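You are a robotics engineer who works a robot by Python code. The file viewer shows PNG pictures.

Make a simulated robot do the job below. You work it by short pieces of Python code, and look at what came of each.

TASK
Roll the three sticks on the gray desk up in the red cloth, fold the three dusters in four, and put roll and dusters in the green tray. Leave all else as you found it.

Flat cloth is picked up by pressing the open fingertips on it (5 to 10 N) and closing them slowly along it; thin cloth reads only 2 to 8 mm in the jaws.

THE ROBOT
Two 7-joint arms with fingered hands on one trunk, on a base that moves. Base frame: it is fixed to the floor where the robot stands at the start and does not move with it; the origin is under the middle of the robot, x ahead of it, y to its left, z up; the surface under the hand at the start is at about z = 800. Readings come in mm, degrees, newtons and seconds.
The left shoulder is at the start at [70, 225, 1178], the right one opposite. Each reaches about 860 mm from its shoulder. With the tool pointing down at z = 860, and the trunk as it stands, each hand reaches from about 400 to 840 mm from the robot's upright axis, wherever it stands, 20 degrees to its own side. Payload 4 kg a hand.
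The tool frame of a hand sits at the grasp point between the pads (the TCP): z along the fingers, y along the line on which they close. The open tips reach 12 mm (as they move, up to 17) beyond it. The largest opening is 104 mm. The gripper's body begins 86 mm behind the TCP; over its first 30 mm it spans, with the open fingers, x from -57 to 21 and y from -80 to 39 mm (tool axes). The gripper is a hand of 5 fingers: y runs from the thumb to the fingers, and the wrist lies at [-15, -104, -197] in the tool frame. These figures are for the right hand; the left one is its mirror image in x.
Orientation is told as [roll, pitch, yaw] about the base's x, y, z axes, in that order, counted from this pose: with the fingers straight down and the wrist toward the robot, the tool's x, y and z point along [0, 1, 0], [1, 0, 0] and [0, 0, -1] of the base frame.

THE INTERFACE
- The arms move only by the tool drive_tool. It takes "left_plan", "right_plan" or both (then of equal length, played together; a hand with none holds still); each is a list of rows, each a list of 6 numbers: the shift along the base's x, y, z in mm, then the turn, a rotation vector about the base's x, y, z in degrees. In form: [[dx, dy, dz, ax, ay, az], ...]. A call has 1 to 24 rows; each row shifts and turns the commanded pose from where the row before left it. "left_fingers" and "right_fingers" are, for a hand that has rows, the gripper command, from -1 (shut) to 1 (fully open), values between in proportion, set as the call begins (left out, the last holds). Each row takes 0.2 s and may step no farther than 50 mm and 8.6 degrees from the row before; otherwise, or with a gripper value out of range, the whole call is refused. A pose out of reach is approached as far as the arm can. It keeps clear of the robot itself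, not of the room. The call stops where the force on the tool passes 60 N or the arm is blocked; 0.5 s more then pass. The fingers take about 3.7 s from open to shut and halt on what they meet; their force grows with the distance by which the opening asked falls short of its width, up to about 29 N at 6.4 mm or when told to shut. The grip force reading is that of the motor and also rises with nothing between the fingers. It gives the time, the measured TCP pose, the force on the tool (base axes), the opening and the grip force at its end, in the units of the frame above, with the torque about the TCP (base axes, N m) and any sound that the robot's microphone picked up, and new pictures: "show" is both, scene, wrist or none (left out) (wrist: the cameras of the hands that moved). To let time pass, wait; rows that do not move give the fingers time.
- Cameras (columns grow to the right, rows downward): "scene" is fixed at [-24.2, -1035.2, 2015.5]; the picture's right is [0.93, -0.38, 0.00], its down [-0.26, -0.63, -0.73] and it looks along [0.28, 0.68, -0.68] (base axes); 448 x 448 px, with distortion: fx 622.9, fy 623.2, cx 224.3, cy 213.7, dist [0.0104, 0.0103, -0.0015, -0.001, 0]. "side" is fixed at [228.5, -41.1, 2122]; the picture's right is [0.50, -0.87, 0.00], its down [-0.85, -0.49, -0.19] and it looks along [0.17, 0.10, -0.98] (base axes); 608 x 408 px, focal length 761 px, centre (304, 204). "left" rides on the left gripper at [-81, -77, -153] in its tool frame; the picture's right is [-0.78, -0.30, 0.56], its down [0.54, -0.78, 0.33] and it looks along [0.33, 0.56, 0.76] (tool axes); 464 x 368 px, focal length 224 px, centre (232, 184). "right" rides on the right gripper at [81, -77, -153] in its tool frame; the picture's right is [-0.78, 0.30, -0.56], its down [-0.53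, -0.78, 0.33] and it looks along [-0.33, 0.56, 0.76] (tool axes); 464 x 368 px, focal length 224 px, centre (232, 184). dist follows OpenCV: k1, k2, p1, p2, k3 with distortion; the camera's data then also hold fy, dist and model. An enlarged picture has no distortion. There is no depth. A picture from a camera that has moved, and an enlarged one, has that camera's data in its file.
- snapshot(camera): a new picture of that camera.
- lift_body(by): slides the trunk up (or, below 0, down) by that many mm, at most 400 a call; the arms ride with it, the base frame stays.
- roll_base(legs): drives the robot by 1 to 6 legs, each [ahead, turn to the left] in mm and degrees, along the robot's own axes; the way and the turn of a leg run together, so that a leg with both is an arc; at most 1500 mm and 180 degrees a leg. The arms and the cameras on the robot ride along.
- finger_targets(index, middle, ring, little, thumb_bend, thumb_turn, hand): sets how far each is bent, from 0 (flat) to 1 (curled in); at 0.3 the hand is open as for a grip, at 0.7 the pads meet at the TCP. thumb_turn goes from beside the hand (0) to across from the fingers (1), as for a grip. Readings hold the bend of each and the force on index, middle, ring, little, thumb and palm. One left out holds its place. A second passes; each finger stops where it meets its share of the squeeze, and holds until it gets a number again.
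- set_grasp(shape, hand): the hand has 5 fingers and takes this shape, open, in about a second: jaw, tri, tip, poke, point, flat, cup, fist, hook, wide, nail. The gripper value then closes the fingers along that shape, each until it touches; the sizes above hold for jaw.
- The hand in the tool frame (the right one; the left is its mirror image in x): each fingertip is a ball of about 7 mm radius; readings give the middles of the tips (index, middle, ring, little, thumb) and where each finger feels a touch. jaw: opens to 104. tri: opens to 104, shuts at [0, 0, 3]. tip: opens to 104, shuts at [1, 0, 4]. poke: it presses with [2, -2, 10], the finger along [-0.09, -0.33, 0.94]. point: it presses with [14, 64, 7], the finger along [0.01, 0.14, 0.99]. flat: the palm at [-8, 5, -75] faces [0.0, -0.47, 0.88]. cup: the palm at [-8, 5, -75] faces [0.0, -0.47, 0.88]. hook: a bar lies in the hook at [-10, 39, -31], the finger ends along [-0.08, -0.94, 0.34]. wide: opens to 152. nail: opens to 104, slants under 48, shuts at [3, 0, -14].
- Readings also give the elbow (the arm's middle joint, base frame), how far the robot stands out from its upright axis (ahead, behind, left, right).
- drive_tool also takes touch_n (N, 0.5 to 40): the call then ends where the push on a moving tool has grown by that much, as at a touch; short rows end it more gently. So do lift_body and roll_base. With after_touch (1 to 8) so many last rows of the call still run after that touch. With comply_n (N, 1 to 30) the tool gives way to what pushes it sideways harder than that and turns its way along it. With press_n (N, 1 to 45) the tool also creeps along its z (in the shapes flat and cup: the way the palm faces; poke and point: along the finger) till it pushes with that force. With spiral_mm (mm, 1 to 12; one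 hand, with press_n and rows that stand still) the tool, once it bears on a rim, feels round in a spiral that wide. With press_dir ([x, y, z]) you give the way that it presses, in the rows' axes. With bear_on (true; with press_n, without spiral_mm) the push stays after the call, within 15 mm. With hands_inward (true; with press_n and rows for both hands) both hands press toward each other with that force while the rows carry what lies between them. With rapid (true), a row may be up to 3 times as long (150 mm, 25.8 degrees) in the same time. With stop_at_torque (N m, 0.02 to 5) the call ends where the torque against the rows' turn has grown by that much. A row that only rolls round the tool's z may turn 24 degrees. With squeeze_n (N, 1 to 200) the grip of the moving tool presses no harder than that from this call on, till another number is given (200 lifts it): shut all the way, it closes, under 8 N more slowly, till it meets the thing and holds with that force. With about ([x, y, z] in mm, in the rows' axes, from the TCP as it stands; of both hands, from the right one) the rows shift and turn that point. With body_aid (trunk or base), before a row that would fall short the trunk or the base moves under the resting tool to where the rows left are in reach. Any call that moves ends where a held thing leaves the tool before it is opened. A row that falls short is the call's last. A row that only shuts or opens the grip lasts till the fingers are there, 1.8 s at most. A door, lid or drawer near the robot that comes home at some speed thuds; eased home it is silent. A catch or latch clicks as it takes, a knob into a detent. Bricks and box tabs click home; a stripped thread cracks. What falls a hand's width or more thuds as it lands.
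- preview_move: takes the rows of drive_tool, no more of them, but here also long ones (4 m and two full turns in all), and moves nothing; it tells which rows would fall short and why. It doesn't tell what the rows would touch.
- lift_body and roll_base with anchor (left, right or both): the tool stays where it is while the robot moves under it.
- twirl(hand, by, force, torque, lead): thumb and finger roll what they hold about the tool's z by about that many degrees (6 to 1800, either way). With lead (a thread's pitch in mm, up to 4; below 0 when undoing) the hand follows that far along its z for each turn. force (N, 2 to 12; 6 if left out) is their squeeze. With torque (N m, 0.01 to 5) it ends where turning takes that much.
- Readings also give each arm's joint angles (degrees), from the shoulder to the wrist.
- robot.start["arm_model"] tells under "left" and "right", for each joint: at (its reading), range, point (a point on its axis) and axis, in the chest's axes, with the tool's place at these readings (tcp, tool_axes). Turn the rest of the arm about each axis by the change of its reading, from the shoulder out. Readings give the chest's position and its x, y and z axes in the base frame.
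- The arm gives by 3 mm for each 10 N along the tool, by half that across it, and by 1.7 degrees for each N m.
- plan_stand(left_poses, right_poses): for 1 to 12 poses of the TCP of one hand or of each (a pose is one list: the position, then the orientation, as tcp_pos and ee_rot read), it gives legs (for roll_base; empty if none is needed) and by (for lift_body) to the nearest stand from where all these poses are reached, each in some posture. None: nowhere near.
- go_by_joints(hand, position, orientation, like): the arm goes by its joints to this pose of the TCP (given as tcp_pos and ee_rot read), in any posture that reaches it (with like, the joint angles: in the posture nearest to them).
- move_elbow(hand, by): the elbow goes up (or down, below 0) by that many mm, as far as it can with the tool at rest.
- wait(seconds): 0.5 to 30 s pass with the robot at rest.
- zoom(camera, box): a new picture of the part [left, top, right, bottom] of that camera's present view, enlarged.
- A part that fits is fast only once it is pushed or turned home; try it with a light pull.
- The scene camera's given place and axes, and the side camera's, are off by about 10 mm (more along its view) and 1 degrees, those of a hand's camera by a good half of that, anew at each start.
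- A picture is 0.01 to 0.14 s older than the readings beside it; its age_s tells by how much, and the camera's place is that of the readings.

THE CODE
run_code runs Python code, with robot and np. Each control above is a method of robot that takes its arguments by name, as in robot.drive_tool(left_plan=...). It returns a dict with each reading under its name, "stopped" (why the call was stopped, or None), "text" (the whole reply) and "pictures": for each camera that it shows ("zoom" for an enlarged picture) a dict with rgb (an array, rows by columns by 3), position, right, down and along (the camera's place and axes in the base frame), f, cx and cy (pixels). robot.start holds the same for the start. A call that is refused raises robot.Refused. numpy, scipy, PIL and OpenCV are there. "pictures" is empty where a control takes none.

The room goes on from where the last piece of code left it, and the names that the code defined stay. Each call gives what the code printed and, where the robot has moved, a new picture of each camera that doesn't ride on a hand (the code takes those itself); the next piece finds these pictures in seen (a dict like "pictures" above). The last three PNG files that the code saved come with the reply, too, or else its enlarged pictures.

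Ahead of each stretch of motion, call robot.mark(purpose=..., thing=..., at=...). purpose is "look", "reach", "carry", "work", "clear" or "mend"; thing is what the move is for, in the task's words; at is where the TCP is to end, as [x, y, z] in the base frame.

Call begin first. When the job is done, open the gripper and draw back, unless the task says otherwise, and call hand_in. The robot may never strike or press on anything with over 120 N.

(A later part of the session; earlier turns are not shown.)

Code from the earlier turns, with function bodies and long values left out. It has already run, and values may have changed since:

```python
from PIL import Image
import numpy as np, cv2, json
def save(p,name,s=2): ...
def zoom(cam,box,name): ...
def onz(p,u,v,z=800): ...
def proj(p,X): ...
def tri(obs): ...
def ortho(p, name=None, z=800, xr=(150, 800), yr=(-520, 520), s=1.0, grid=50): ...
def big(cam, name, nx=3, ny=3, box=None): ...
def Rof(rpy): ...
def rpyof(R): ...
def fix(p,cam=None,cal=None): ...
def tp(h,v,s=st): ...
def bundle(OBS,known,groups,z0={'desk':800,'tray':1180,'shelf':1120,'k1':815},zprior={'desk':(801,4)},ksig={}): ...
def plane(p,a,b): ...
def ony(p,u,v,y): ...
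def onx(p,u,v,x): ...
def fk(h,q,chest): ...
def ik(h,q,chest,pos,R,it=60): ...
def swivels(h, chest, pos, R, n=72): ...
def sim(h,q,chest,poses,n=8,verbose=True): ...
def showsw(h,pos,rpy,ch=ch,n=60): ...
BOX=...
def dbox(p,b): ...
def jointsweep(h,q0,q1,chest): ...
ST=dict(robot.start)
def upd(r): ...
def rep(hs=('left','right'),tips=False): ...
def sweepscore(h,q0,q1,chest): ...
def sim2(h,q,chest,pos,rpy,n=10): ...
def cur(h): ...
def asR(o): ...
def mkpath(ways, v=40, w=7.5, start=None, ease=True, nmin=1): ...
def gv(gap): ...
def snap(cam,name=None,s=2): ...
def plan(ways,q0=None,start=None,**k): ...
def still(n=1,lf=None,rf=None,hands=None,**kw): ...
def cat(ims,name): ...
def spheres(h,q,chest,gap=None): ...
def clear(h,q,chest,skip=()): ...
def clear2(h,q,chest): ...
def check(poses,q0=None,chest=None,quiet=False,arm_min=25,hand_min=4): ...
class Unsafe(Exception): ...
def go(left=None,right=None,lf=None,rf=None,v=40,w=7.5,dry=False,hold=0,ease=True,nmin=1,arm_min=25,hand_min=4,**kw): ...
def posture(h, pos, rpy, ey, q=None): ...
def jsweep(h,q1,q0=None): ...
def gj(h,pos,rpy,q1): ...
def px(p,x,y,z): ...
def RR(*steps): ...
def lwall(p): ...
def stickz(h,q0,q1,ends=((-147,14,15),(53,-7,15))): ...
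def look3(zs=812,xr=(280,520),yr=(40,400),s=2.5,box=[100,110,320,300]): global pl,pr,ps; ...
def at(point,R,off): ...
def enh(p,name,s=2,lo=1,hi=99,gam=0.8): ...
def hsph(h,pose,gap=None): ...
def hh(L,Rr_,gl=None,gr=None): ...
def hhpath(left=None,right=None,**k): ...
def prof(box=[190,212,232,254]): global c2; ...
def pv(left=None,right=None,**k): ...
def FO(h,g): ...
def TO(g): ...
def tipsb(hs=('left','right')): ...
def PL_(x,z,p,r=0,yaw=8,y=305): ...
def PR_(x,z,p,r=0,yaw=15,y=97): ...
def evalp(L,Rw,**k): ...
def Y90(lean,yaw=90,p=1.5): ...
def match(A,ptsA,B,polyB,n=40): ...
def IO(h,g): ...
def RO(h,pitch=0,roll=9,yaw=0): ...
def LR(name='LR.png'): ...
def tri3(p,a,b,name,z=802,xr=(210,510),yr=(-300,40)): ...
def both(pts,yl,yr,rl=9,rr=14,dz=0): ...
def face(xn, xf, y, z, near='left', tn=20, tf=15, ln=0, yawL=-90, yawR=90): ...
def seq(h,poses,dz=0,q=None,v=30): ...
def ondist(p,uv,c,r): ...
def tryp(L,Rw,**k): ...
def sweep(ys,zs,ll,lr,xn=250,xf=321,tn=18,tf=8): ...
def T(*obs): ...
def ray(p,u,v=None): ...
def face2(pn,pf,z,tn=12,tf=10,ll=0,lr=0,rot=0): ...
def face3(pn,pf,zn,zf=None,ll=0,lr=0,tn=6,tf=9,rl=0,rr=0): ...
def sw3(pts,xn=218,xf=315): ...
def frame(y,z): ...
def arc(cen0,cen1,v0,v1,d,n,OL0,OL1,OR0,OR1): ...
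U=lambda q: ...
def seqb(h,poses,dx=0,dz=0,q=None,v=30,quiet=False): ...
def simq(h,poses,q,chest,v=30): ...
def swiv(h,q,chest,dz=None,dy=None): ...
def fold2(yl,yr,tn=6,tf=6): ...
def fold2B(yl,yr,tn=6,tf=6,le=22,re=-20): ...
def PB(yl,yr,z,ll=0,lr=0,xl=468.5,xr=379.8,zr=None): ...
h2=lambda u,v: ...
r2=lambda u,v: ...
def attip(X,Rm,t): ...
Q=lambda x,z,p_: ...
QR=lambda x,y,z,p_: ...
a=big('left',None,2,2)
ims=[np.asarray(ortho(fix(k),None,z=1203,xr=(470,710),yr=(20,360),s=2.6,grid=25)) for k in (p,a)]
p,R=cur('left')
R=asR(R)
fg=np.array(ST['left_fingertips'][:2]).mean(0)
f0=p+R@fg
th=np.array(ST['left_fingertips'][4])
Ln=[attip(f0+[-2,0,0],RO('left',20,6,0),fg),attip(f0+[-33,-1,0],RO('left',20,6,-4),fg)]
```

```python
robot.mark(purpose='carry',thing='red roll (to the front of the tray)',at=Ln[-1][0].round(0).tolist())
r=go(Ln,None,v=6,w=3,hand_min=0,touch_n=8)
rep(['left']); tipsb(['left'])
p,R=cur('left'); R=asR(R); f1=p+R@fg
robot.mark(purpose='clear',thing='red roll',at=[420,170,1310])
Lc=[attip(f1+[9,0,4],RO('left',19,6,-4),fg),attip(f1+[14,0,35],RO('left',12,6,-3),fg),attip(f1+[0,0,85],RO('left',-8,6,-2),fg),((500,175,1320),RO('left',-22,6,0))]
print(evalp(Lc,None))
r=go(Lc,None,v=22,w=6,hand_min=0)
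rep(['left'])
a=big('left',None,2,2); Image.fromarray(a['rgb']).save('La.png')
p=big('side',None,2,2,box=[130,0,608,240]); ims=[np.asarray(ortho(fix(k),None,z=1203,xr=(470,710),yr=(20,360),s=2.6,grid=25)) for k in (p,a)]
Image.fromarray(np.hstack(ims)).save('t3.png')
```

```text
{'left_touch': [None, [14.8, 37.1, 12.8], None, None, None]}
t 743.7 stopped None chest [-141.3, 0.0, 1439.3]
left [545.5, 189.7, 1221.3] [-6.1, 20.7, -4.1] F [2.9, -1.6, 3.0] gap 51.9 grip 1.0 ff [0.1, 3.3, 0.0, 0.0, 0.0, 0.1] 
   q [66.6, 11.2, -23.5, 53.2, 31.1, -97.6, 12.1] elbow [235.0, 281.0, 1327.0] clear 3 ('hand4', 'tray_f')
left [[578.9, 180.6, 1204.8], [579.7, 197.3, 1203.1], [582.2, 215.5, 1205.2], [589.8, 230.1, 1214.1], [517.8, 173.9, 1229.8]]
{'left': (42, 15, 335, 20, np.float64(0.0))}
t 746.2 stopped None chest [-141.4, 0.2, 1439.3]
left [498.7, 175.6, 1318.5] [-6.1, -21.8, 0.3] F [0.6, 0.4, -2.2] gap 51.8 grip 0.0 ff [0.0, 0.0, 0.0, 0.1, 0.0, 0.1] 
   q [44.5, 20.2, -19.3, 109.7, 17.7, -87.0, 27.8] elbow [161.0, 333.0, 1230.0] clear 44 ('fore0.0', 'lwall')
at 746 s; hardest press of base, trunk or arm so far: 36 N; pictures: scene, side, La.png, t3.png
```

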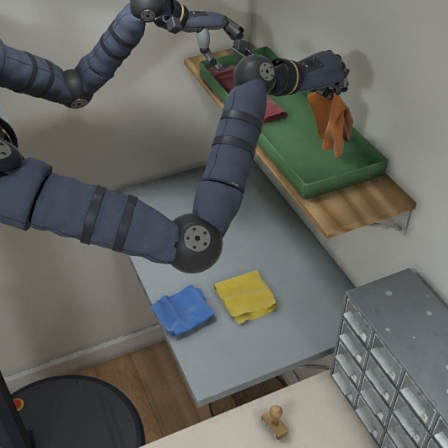

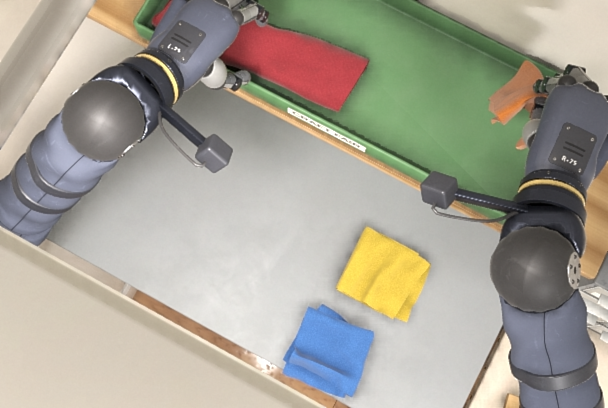

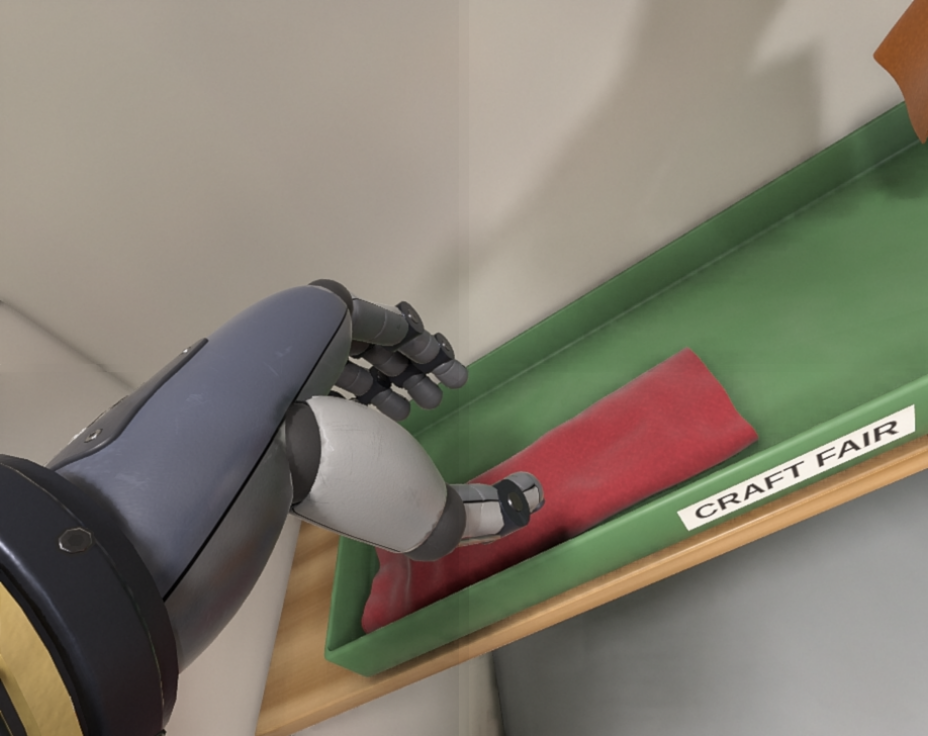

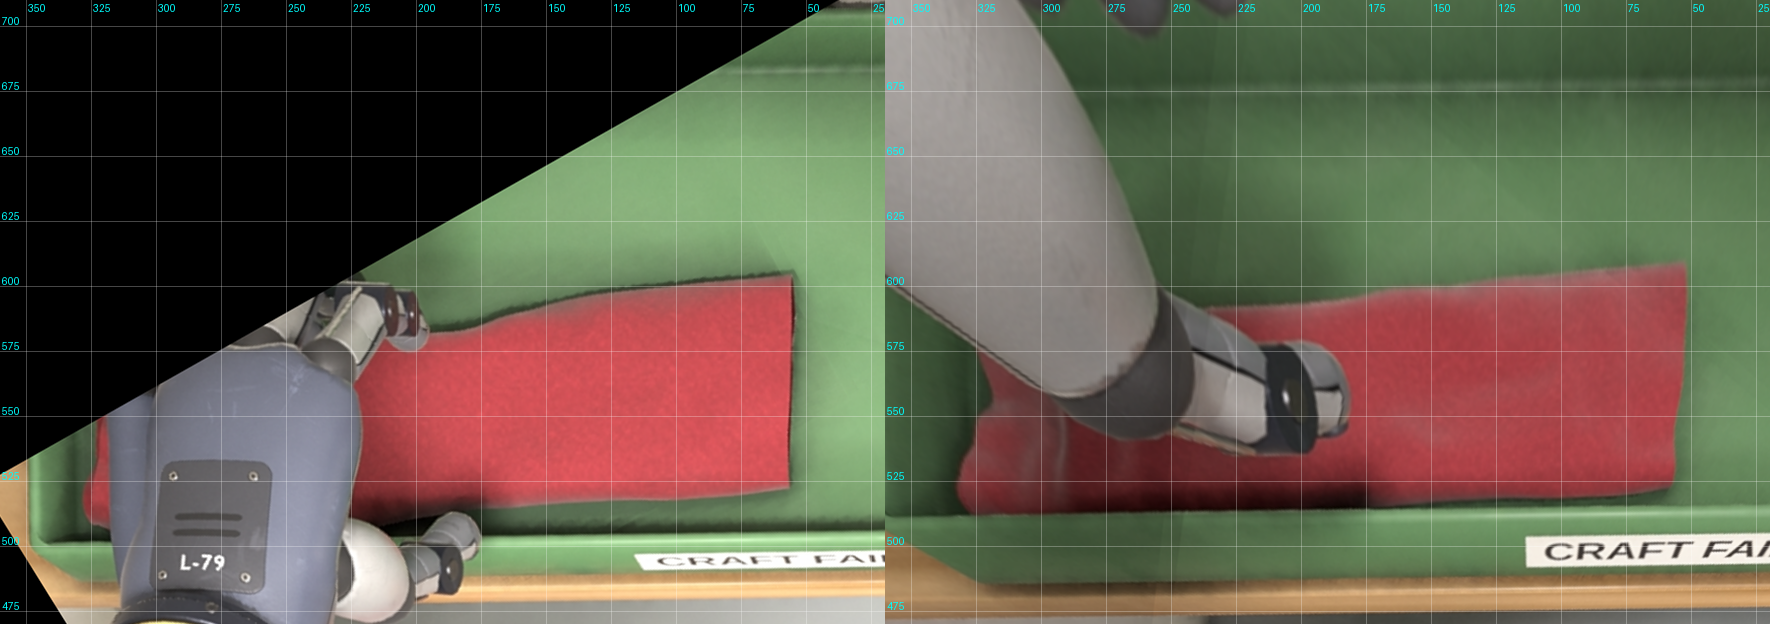

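```python
zb=zoom('right',[130,190,310,340],'zb'); zb['cam']='right'
z1=zoom('scene',[295,80,375,160],'z1'); z1['cam']='scene'
z2=zoom('side',[470,45,580,140],'z2'); z2['cam']='side'
Image.fromarray(np.hstack([cv2.resize(U(zb),(928,736),interpolation=cv2.INTER_CUBIC),cv2.resize(U(z1),(896,896),interpolation=cv2.INTER_CUBIC)[:736]])).save('ab.png'); enh(z1,'z1_e',2); enh(z2,'z2_e',1.5)
```

```text
zb (368, 464, 3) 550.5 261.4 -14.7
z1 (448, 448, 3) 3488.3 -395.8 747.6
z2 (408, 608, 3) 3269.7 -645.1 682.9
at 746 s; hardest press of base, trunk or arm so far: 36 N; pictures: ab.png, z1_e.png, z2_e.png
```

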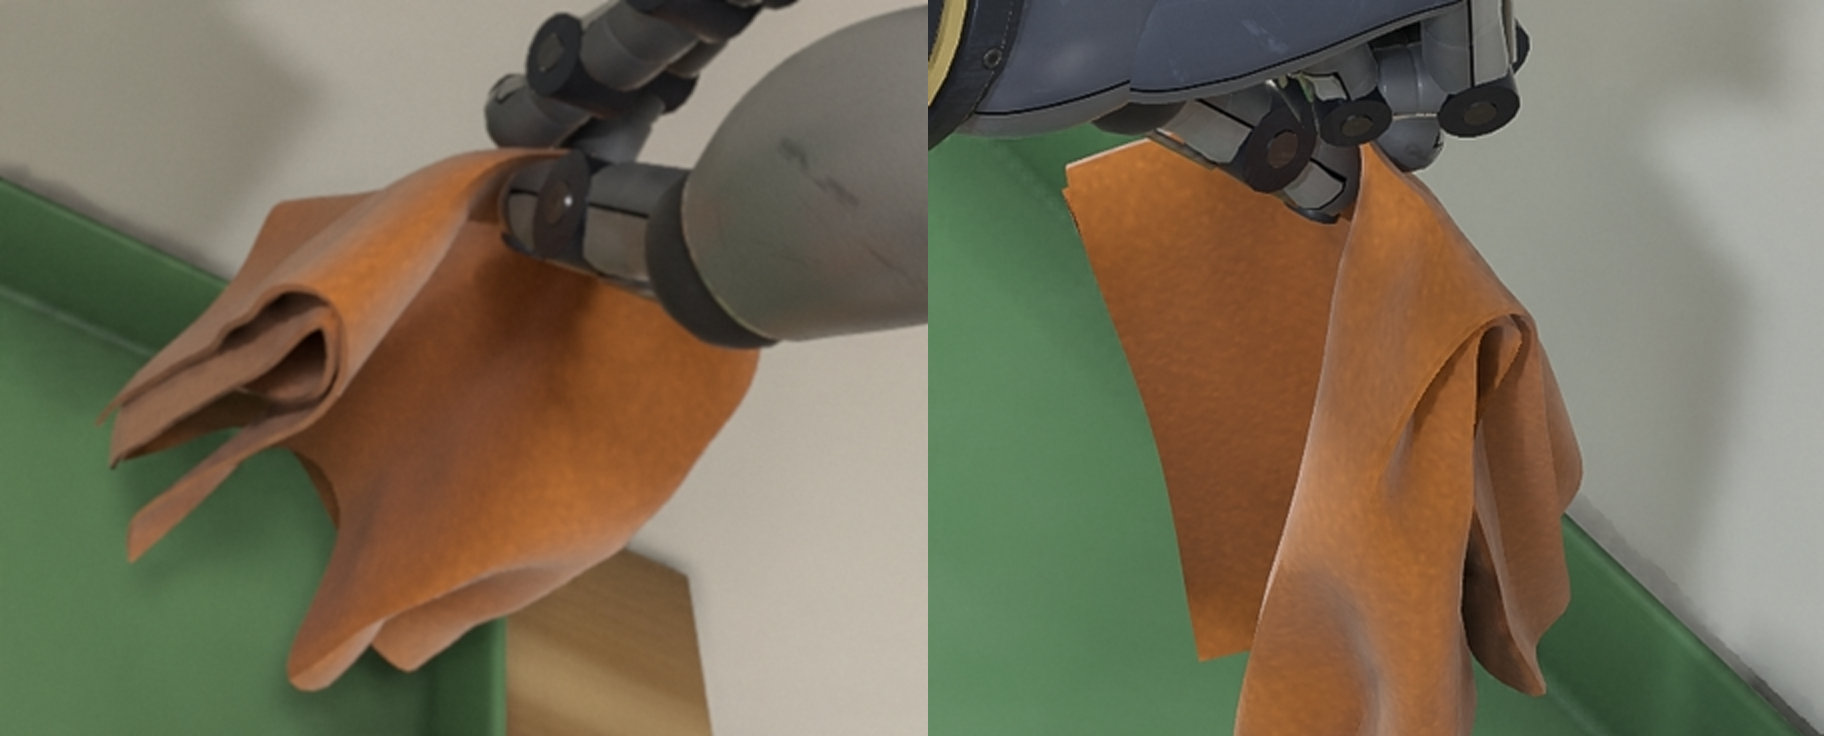

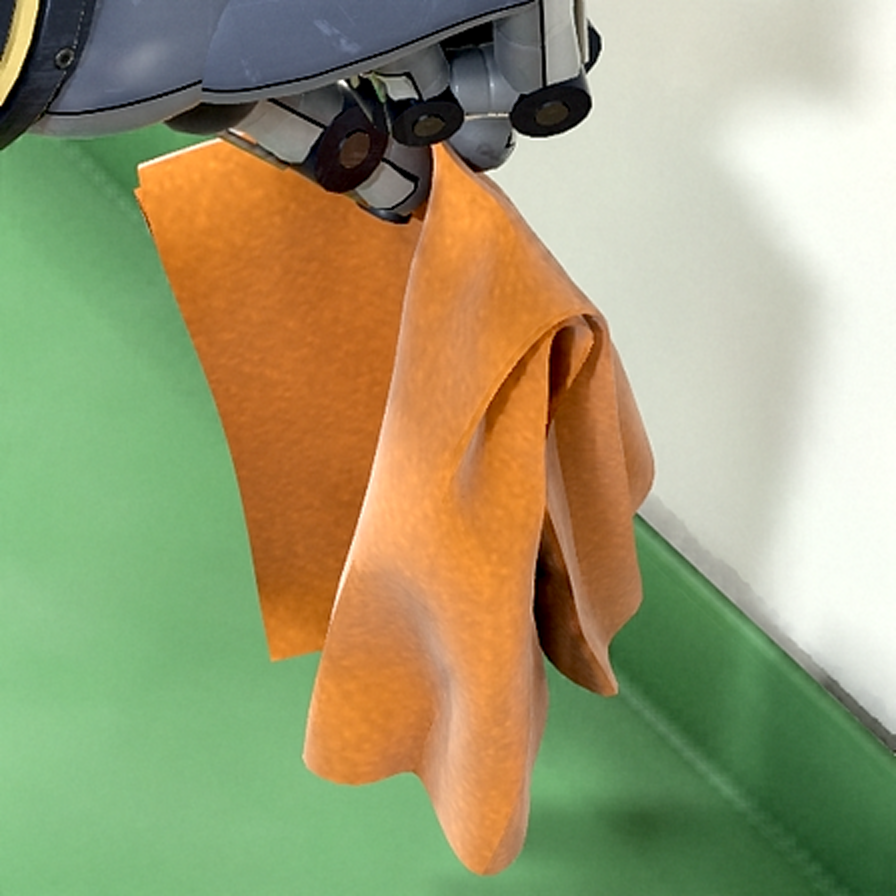

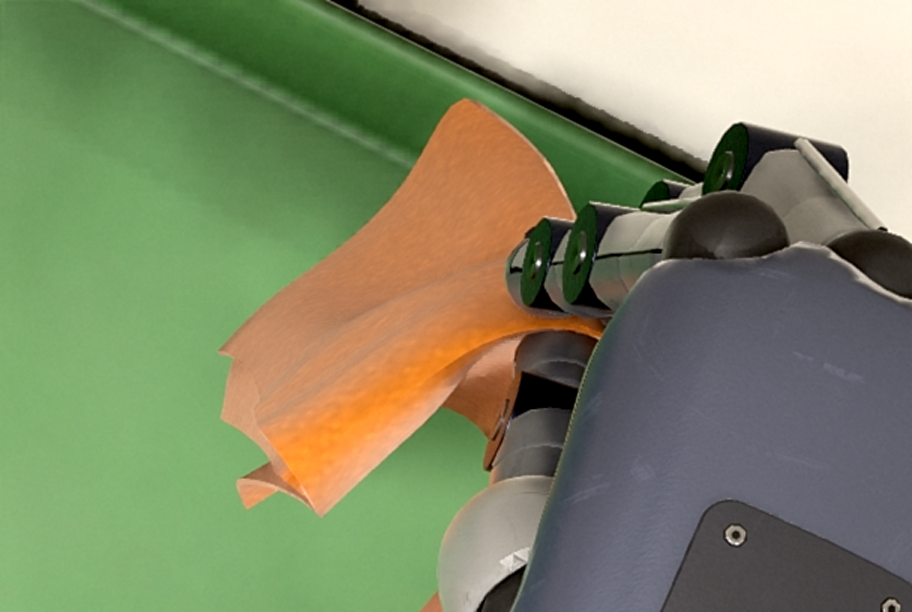

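```python
print('left low',T((zb,h2(131,561)),(z1,h2(272,660)),(z2,(245/1.5,508/1.5))))
print('left top-half corner',T((zb,h2(98,425)),(z2,(220/1.5,351/1.5))))
print('left crease end',T((zb,h2(335,385)),(z1,h2(139,170)),(z2,(321/1.5,514/1.5))))
print('bulge',T((zb,h2(278,205)),(z1,h2(652,470)),(z2,(465/1.5,100/1.5))))
print('r1',T((zb,h2(303,688)),(z1,h2(335,780))),'r2',T((zb,h2(407,669)),(z1,h2(487,875))))
print('right crease end',T((zb,h2(758,355)),(z1,h2(595,315))))
```

```text
left low (array([ 587.1, -117.6, 1249.4]), [1.6, 0.6, 1.3])
left top-half corner (array([ 606.2,  -98.9, 1260.9]), [0.5, 0.5])
left crease end (array([ 545.1, -118.1, 1362.1]), [4.1, 4.1, 1.3])
bulge (array([ 668.8, -117. , 1275.2]), [7.4, 5.5, 3.0])
r1 (array([ 575.9, -159.5, 1251.9]), [0.2, 0.2]) r2 (array([ 593.7, -186.1, 1243.2]), [0.1, 0.1])
right crease end (array([ 591.4, -194.7, 1364.8]), [3.7, 3.7])
at 746 s; hardest press of base, trunk or arm so far: 36 N; pictures: none, as the robot has not moved
```

```python
BOX['floor']=([493,-220,1188],[698,338,1192])
ch=np.array(ST['chest position']); qR=np.array(ST['right_joint angles'])
T1=[((550,-142,1392),RO('right',-20,6,30)),((510,-140,1395),RO('right',-6,0,62)),((495,-140,1385),RO('right',2,-4,85))]
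q1,i=simq('right',T1,qR,ch); print(i,q1.round(0),fk('right',q1,ch)[2][3].round(0))
for dx in (100,120):
  for yaw,tl in ((85,-4),(80,-8)):
    c=ch+[dx,0,0]; S_=lambda y,z,p_:((600,y,z),RO('right',p_,tl,yaw))
    q2,i=simq('right',[S_(-140,1345,8),S_(-115,1320,12),S_(-60,1275,15),S_(0,1235,15),S_(40,1216,15)],q1,c); print(dx,yaw,i,q2.round(0),fk('right',q2,c)[2][3].round(0))
```

```text
{'arm': (217, 'tray_r'), 'hand': (96, 'hand5', 'bwall'), 'mg': (19, 6), 'er': 0.0, 'ey': -344} [ 87.  24. -51.  58.  93. -96. -51.] [ 237. -344. 1437.]
100 85 {'arm': (115, 'bwall'), 'hand': (11, 'hand0', 'floor'), 'mg': (19, 6), 'er': 0.0, 'ey': -199} [ 80.  -1. -65.  44.  77. -81. -45.] [ 354. -199. 1390.]
100 80 {'arm': (128, 'tray_f'), 'hand': (11, 'hand0', 'floor'), 'mg': (21, 6), 'er': 0.0, 'ey': -215} [ 79.   1. -66.  52.  73. -79. -37.] [ 354. -215. 1383.]
120 85 {'arm': (110, 'bwall'), 'hand': (11, 'hand0', 'floor'), 'mg': (19, 6), 'er': 0.0, 'ey': -218} [ 78.   2. -65.  54.  77. -82. -40.] [ 373. -218. 1380.]
120 80 {'arm': (118, 'tray_f'), 'hand': (11, 'hand0', 'floor'), 'mg': (21, 6), 'er': 0.0, 'ey': -231} [ 77.   4. -67.  60.  72. -80. -33.] [ 372. -231. 1374.]
at 746 s; hardest press of base, trunk or arm so far: 36 N; pictures: none, as the robot has not moved
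```

```python
robot.mark(purpose='carry',thing='orange duster',at=[600,40,1218])
L1=[((470,172,1315),RO('left',-24,4,2)),((435,168,1310),RO('left',-26,2,4)),((405,165,1305),RO('left',-28,0,5))]
T1=[((550,-142,1392),RO('right',-20,6,30)),((510,-140,1395),RO('right',-4,0,62)),((492,-140,1385),RO('right',8,-5,85))]
print(evalp(L1,T1))
r=go(L1,T1,v=25,w=7); rep()
```

```text
{'left': (37, 72, 339, 12, np.float64(0.0)), 'right': (217, 96, -337, 17, np.float64(0.0)), 'hh': (152, 15, 15)}
t 749.8 stopped None chest [-141.3, 0.2, 1439.7]
left [406.0, 164.0, 1305.6] [0.1, -28.0, 4.6] F [0.9, 0.4, -0.5] gap 51.8 grip 0.1 ff [0.0, 0.0, 0.0, 0.0, 0.1, 0.0] 
   q [34.8, 22.0, -27.5, 131.8, -0.4, -97.7, 36.3] elbow [120.0, 340.0, 1196.0] clear 36 ('fore0.0', 'lwall')
right [492.2, -140.7, 1384.4] [-5.1, 8.5, 84.7] F [1.0, -0.2, 1.4] gap 0.0 grip 16.2 ff [0.0, 0.0, 0.1, 0.0, 0.0, 0.0] 
   q [88.2, 21.9, -51.1, 59.4, 87.2, -99.5, -49.2] elbow [240.0, -334.0, 1442.0] clear 144 ('hand0', 'tray_f')
at 750 s; hardest press of base, trunk or arm so far: 36 N; pictures: scene, side
```

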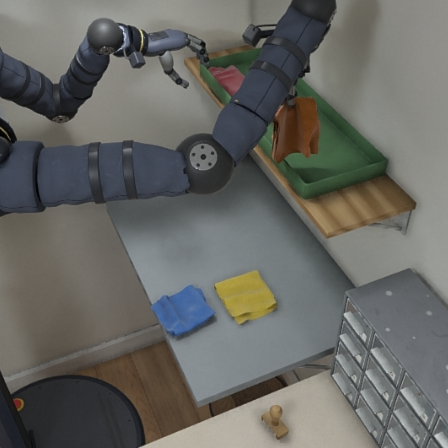

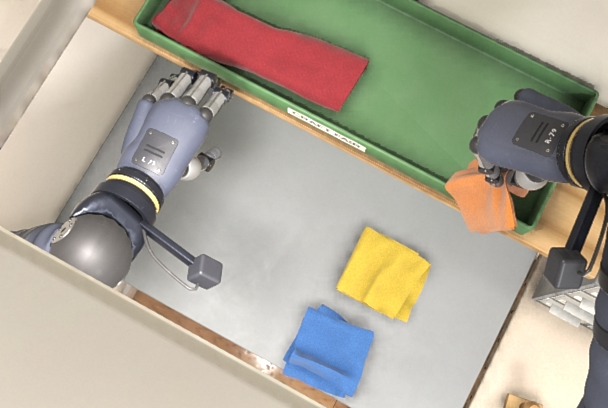

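```python
r=upd(robot.roll_base(legs=[[105,0]])); print(r['stopped']); rep(); print({k:v for k,v in ST.items() if 'chest' in k or 'base' in k})
zb=zoom('right',[110,180,330,360],'zb'); zb['cam']='right'
z1=zoom('scene',[285,65,385,165],'z1'); z1['cam']='scene'
z2=zoom('side',[450,50,600,180],'z2'); z2['cam']='side'
za=zoom('left',[330,20,464,170],'za'); za['cam']='left'
Image.fromarray(np.hstack([cv2.resize(U(zb),(928,736),interpolation=cv2.INTER_CUBIC),cv2.resize(U(za),(928,736),interpolation=cv2.INTER_CUBIC)])).save('ab.png'); enh(z1,'z1_e',2); enh(z2,'z2_e',1.5)
```

```text
None
t 752.6 stopped None chest [-27.0, 0.5, 1439.6]
left [519.5, 164.6, 1301.2] [0.2, -27.5, 4.6] F [-1.0, 1.0, -1.9] gap 51.8 grip 0.0 ff [0.1, 0.0, 0.0, 0.1, 0.1, 0.0] 
   q [34.8, 22.0, -27.4, 131.7, -0.3, -97.6, 36.3] elbow [225.0, 340.0, 1196.0] clear 37 ('fore0.0', 'lwall')
right [605.7, -139.6, 1379.8] [-4.5, 8.5, 85.1] F [-0.5, -0.2, 0.2] gap 0.0 grip 16.3 ff [0.0, 0.0, 0.0, 0.0, 0.0, 0.0] 
   q [88.2, 21.8, -51.1, 59.1, 87.4, -99.7, -49.5] elbow [346.0, -333.0, 1442.0] clear 42 ('hand8', 'bwall')
{'chest position': [-27.0, 0.5, 1439.6], 'chest axes': [[1.0, -0.0006, -0.0069], [0.0006, 1.0, -0.0004], [0.0069, 0.0004, 1.0]], 'hardest press of base, trunk or arm so far': '36 N'}
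zb (368, 464, 3) 458.7 256.5 8.2
z1 (448, 448, 3) 2789.4 -271.6 664.9
z2 (408, 608, 3) 2389.4 -346.1 483.3
za (368, 464, 3) 550.5 -105.2 402.3
at 755 s; hardest press of base, trunk or arm so far: 36 N; pictures: scene, side, ab.png, z1_e.png, z2_e.png
```

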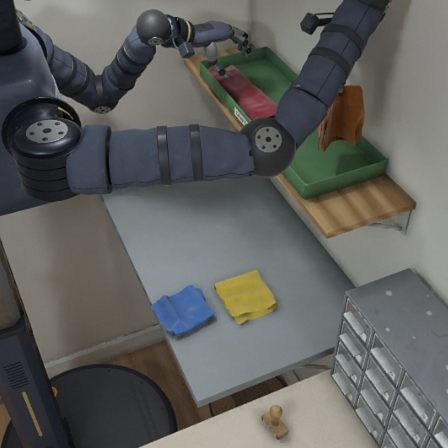

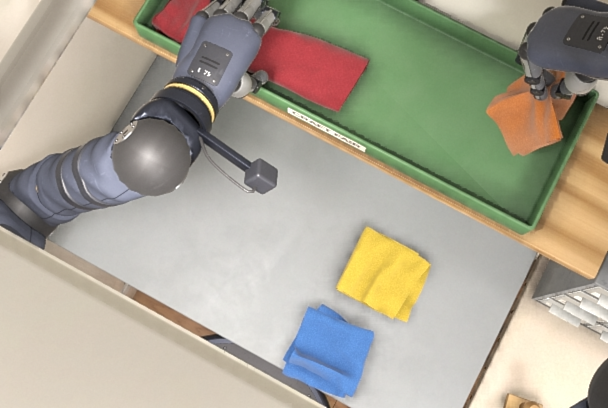

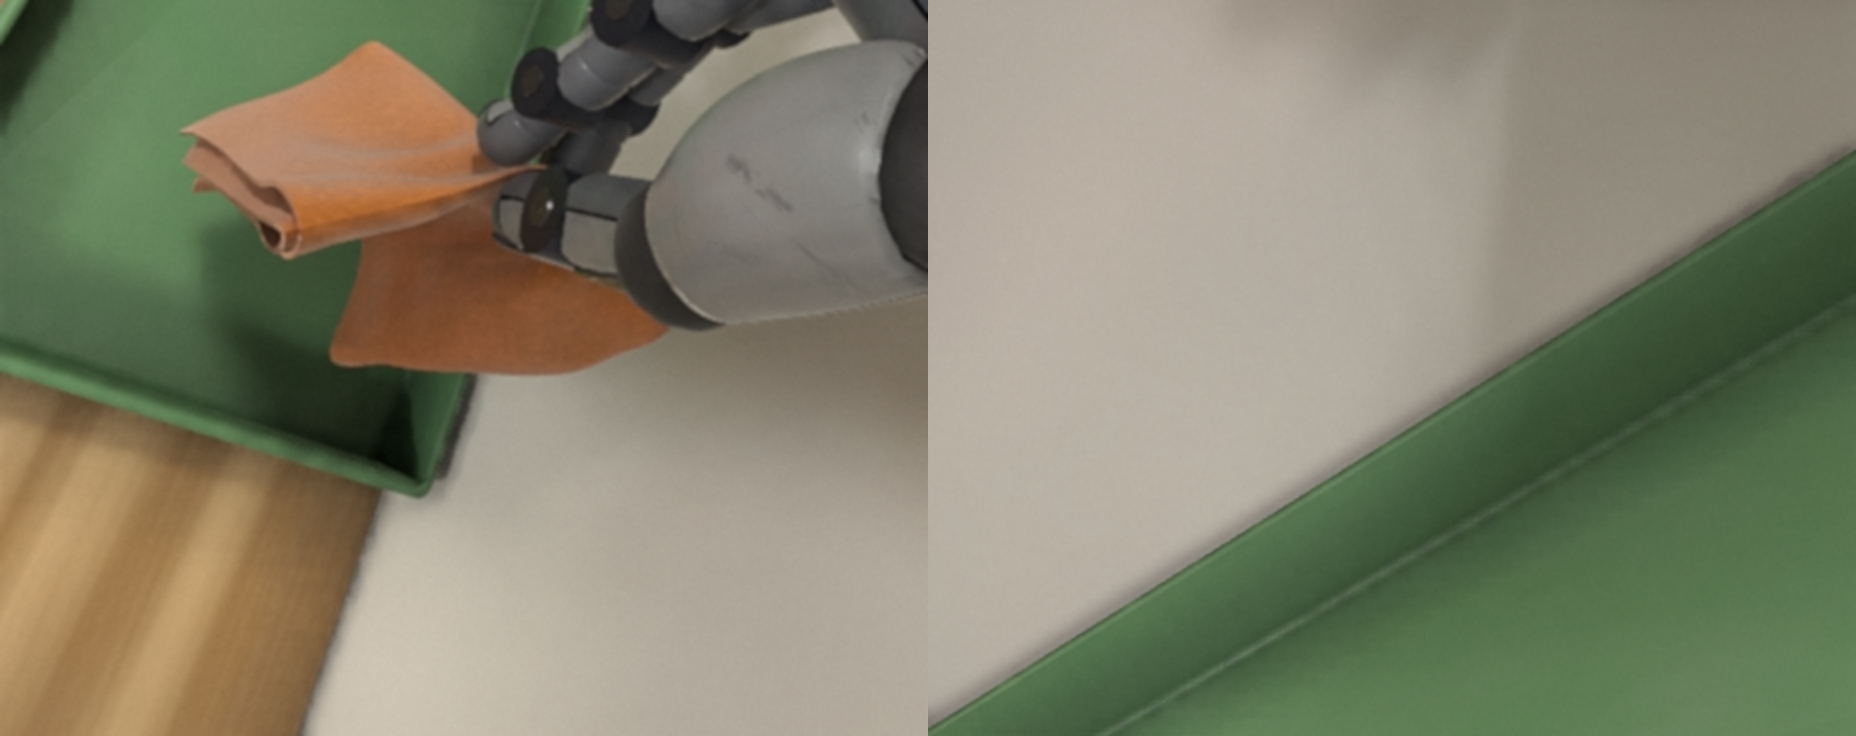

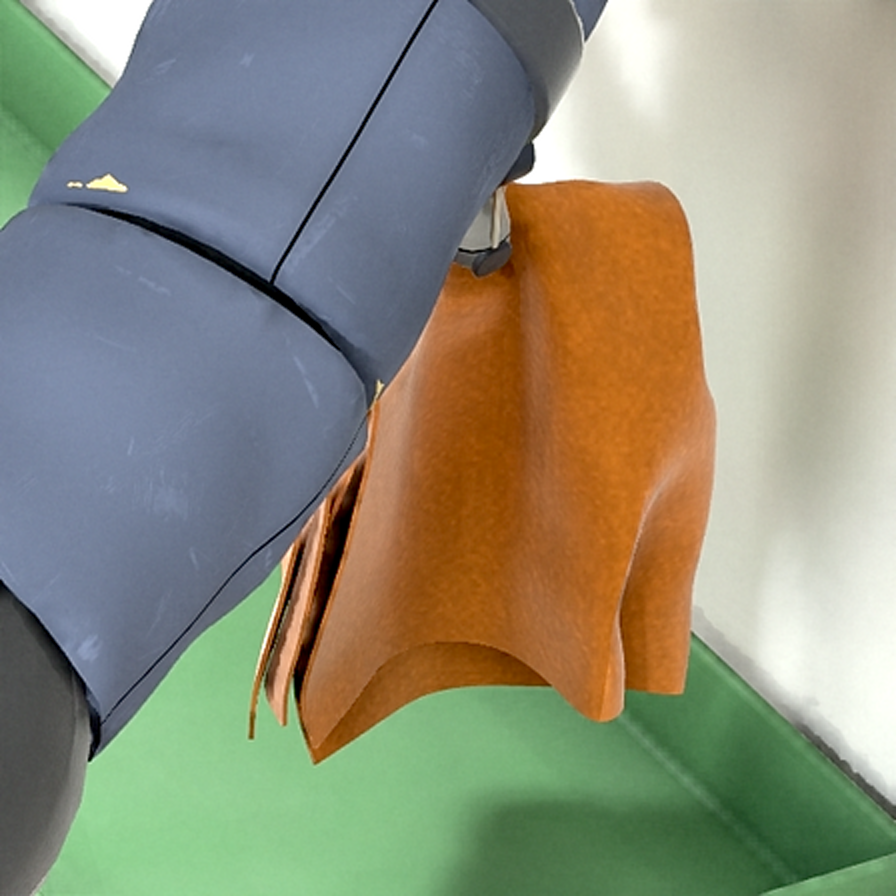

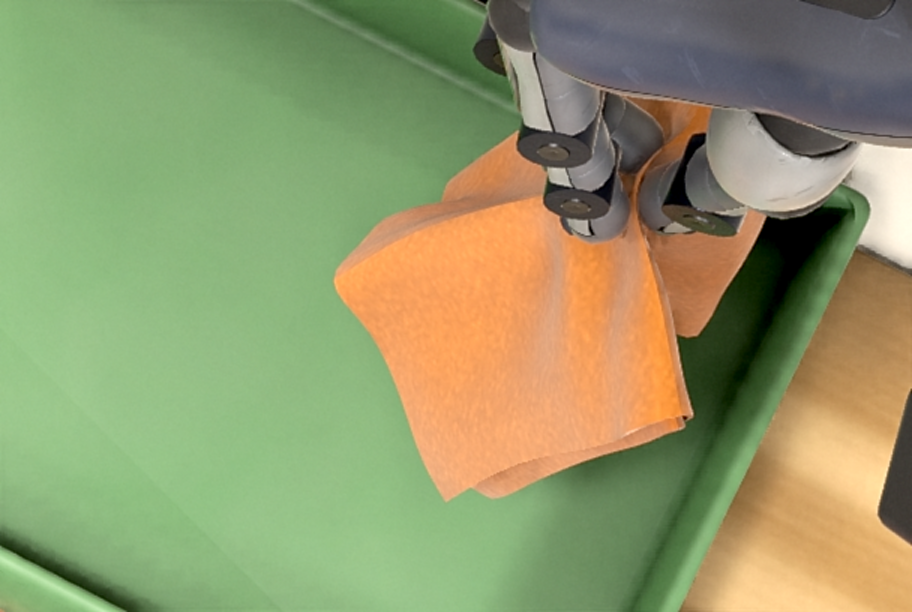

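```python
s=robot.snapshot(camera='right'); print([k for k in s.keys()][:12]); 
if 'right_tcp_pos' in s: upd(s)
rep()
t15=lambda u,v:(u/1.5,v/1.5)
print('ridge',T((zb,h2(372,42)),(z2,t15(336,280))))
print('near top corner',T((zb,h2(181,131)),(z1,h2(251,738)),(z2,t15(446,501))))
print('near low corner',T((zb,h2(194,190)),(z1,h2(315,765))))
print('r1',T((zb,h2(335,360)),(z1,h2(603,720)),(z2,t15(692,337))))
print('near crease end',T((zb,h2(292,258)),(z2,t15(692,417))))
print(zb['position'])
```

```text
['stopped', 'text', 'taken', 'pictures']
t 752.6 stopped None chest [-27.0, 0.5, 1439.6]
left [519.5, 164.6, 1301.2] [0.2, -27.5, 4.6] F [-1.0, 1.0, -1.9] gap 51.8 grip 0.0 ff [0.1, 0.0, 0.0, 0.1, 0.1, 0.0] 
   q [34.8, 22.0, -27.4, 131.7, -0.3, -97.6, 36.3] elbow [225.0, 340.0, 1196.0] clear 37 ('fore0.0', 'lwall')
right [605.7, -139.6, 1379.8] [-4.5, 8.5, 85.1] F [-0.5, -0.2, 0.2] gap 0.0 grip 16.3 ff [0.0, 0.0, 0.0, 0.0, 0.0, 0.0] 
   q [88.2, 21.8, -51.1, 59.1, 87.4, -99.7, -49.5] elbow [346.0, -333.0, 1442.0] clear 42 ('hand8', 'bwall')
ridge (array([ 587.4,  -99.8, 1281.1]), [2.4, 2.4])
near top corner (array([ 554.9, -148.1, 1258.4]), [3.7, 1.9, 3.3])
near low corner (array([ 567.6, -156.7, 1250.8]), [0.9, 0.9])
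r1 (array([ 623.3, -186.4, 1266.6]), [2.0, 0.3, 1.7])
near crease end (array([ 557.2, -176.2, 1373.5]), [1.2, 1.2])
[ 500.2 -185.8 1538.1]
at 755 s; hardest press of base, trunk or arm so far: 36 N; pictures: none, as the robot has not moved
```

```python
upd(robot.wait(seconds=0.5)); rep(['right'])
S_=lambda y,z,p_,x=598:((x,y,z),RO('right',p_,-5,85))
W1=[S_(-160,1355,22),S_(-158,1322,28),S_(-135,1299,30),S_(-90,1295,30),S_(-60,1285,28)]
W2=[S_(-15,1254,25),S_(15,1229,21),S_(30,1218,18)]
print(evalp([cur('left')]*8,W1+W2))
r=go(None,W1,v=14,w=6,hand_min=0); rep(['right'])
zb=zoom('right',[110,180,330,360],'zb'); zb['cam']='right'
z1=zoom('scene',[275,85,385,195],'z1'); z1['cam']='scene'
z2=zoom('side',[410,50,600,190],'z2'); z2['cam']='side'
Image.fromarray(np.hstack([cv2.resize(U(zb),(928,736),interpolation=cv2.INTER_CUBIC),cv2.resize(U(z1),(736,736),interpolation=cv2.INTER_CUBIC)])).save('ab.png'); enh(z2,'z2_e',1.5)
```

```text
t 755.6 stopped None chest [-36.2, 0.0, 1439.7]
right [597.1, -139.9, 1384.1] [-5.0, 8.4, 85.1] F [-0.2, -1.1, 0.7] gap 0.0 grip 15.3 ff [0.0, 0.0, 0.0, 0.1, 0.0, 0.0] 
   q [88.1, 21.8, -51.1, 59.2, 87.3, -99.6, -49.5] elbow [346.0, -333.0, 1442.0] clear 52 ('hand8', 'bwall')
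{'left': (38, 51, 340, 12, np.float64(0.0)), 'right': (114, 12, -206, 12, np.float64(0.0)), 'hh': (76, 0, 7)}
t 758.9 stopped None chest [-36.1, 0.2, 1439.7]
right [598.0, -60.2, 1285.2] [-4.8, 28.0, 84.8] F [-0.8, -0.8, -0.4] gap 0.0 grip 16.3 ff [0.1, 0.0, 0.1, 0.1, 0.1, 0.0] 
   q [85.2, 6.5, -63.0, 53.0, 72.9, -98.4, -44.6] elbow [363.0, -245.0, 1421.0] clear 48 ('hand8', 'bwall')
zb (368, 464, 3) 458.7 256.5 8.2
z1 (448, 448, 3) 2537.4 -206.6 523.5
z2 (408, 608, 3) 2218.8 -277.9 448.8
at 759 s; hardest press of base, trunk or arm so far: 36 N; pictures: scene, side, z2.png, ab.png, z2_e.png
```

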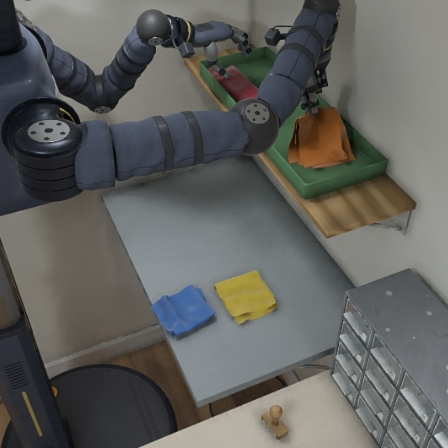

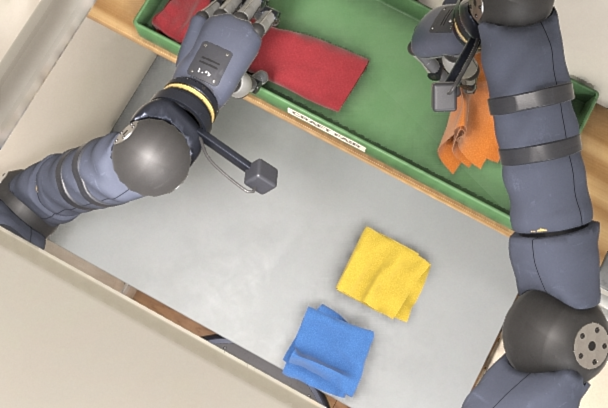

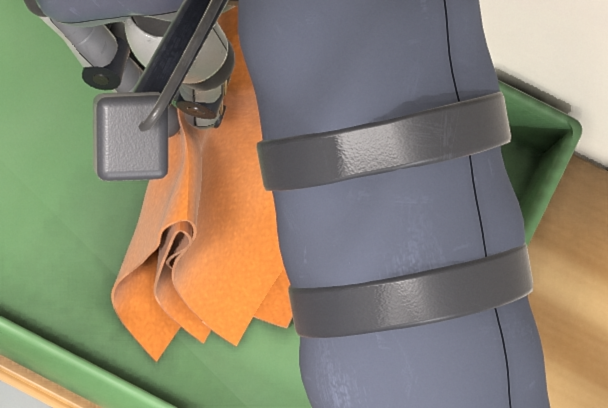

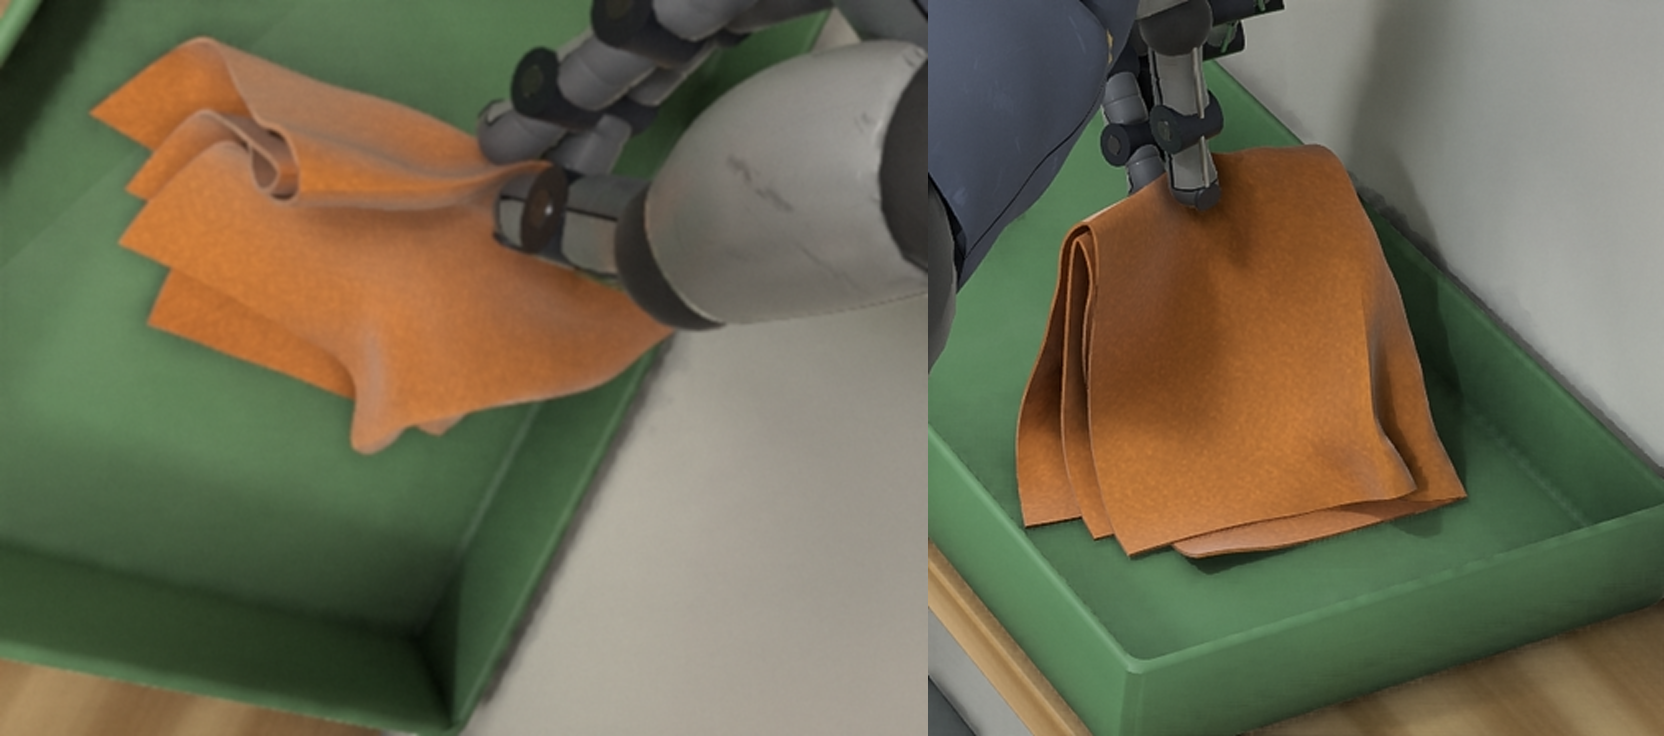

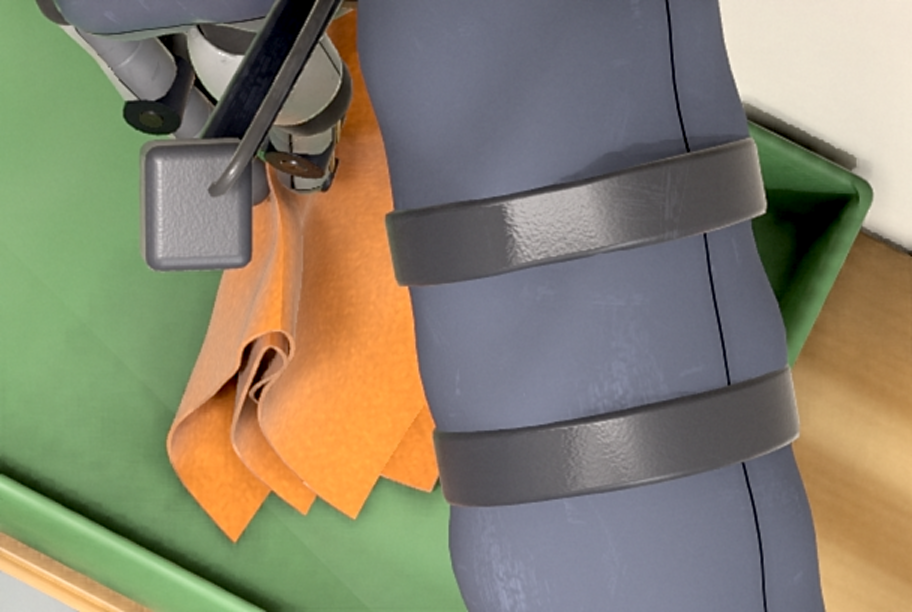

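```python
W2=[S_(-15,1262,25,600),S_(18,1237,21,603),S_(36,1219,18,605)]
print(evalp([cur('left')]*3,W2))
r=go(None,W2,v=12,w=6,hand_min=0); rep(['right']); tipsb(['right'])
zb=zoom('right',[110,180,330,360],'zb'); zb['cam']='right'
z1=zoom('scene',[255,75,365,185],'z1'); z1['cam']='scene'
z2=zoom('side',[350,20,560,170],'z2'); z2['cam']='side'
Image.fromarray(np.hstack([cv2.resize(U(zb),(928,736),interpolation=cv2.INTER_CUBIC),cv2.resize(U(z1),(736,736),interpolation=cv2.INTER_CUBIC)])).save('ab.png'); enh(z2,'z2_e',1.5)
```

```text
{'left': (38, 51, 340, 12, np.float64(0.0)), 'right': (112, 13, -191, 19, np.float64(0.0)), 'hh': (75, 0, 7)}
t 761.8 stopped None chest [-36.3, 0.0, 1440.0]
right [605.4, 35.9, 1219.2] [-5.4, 18.1, 84.9] F [-1.5, -0.1, 1.7] gap 0.0 grip 16.4 ff [0.0, 0.0, 0.1, 0.0, 0.0, 0.1] 
   q [80.9, -2.0, -66.6, 44.5, 76.0, -82.5, -44.7] elbow [360.0, -196.0, 1395.9] clear 14 ('hand0', 'floor')
right [[595.1, 37.3, 1213.9], [612.7, 38.7, 1215.8], [626.2, 51.1, 1286.2], [636.6, 49.9, 1290.8], [604.8, 25.6, 1218.6]]
zb (368, 464, 3) 458.7 256.5 8.2
z1 (448, 448, 3) 2537.4 -125.3 564.2
z2 (408, 608, 3) 2070.8 -106.7 500.5
at 762 s; hardest press of base, trunk or arm so far: 36 N; pictures: scene, side, z2.png, ab.png, z2_e.png
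```

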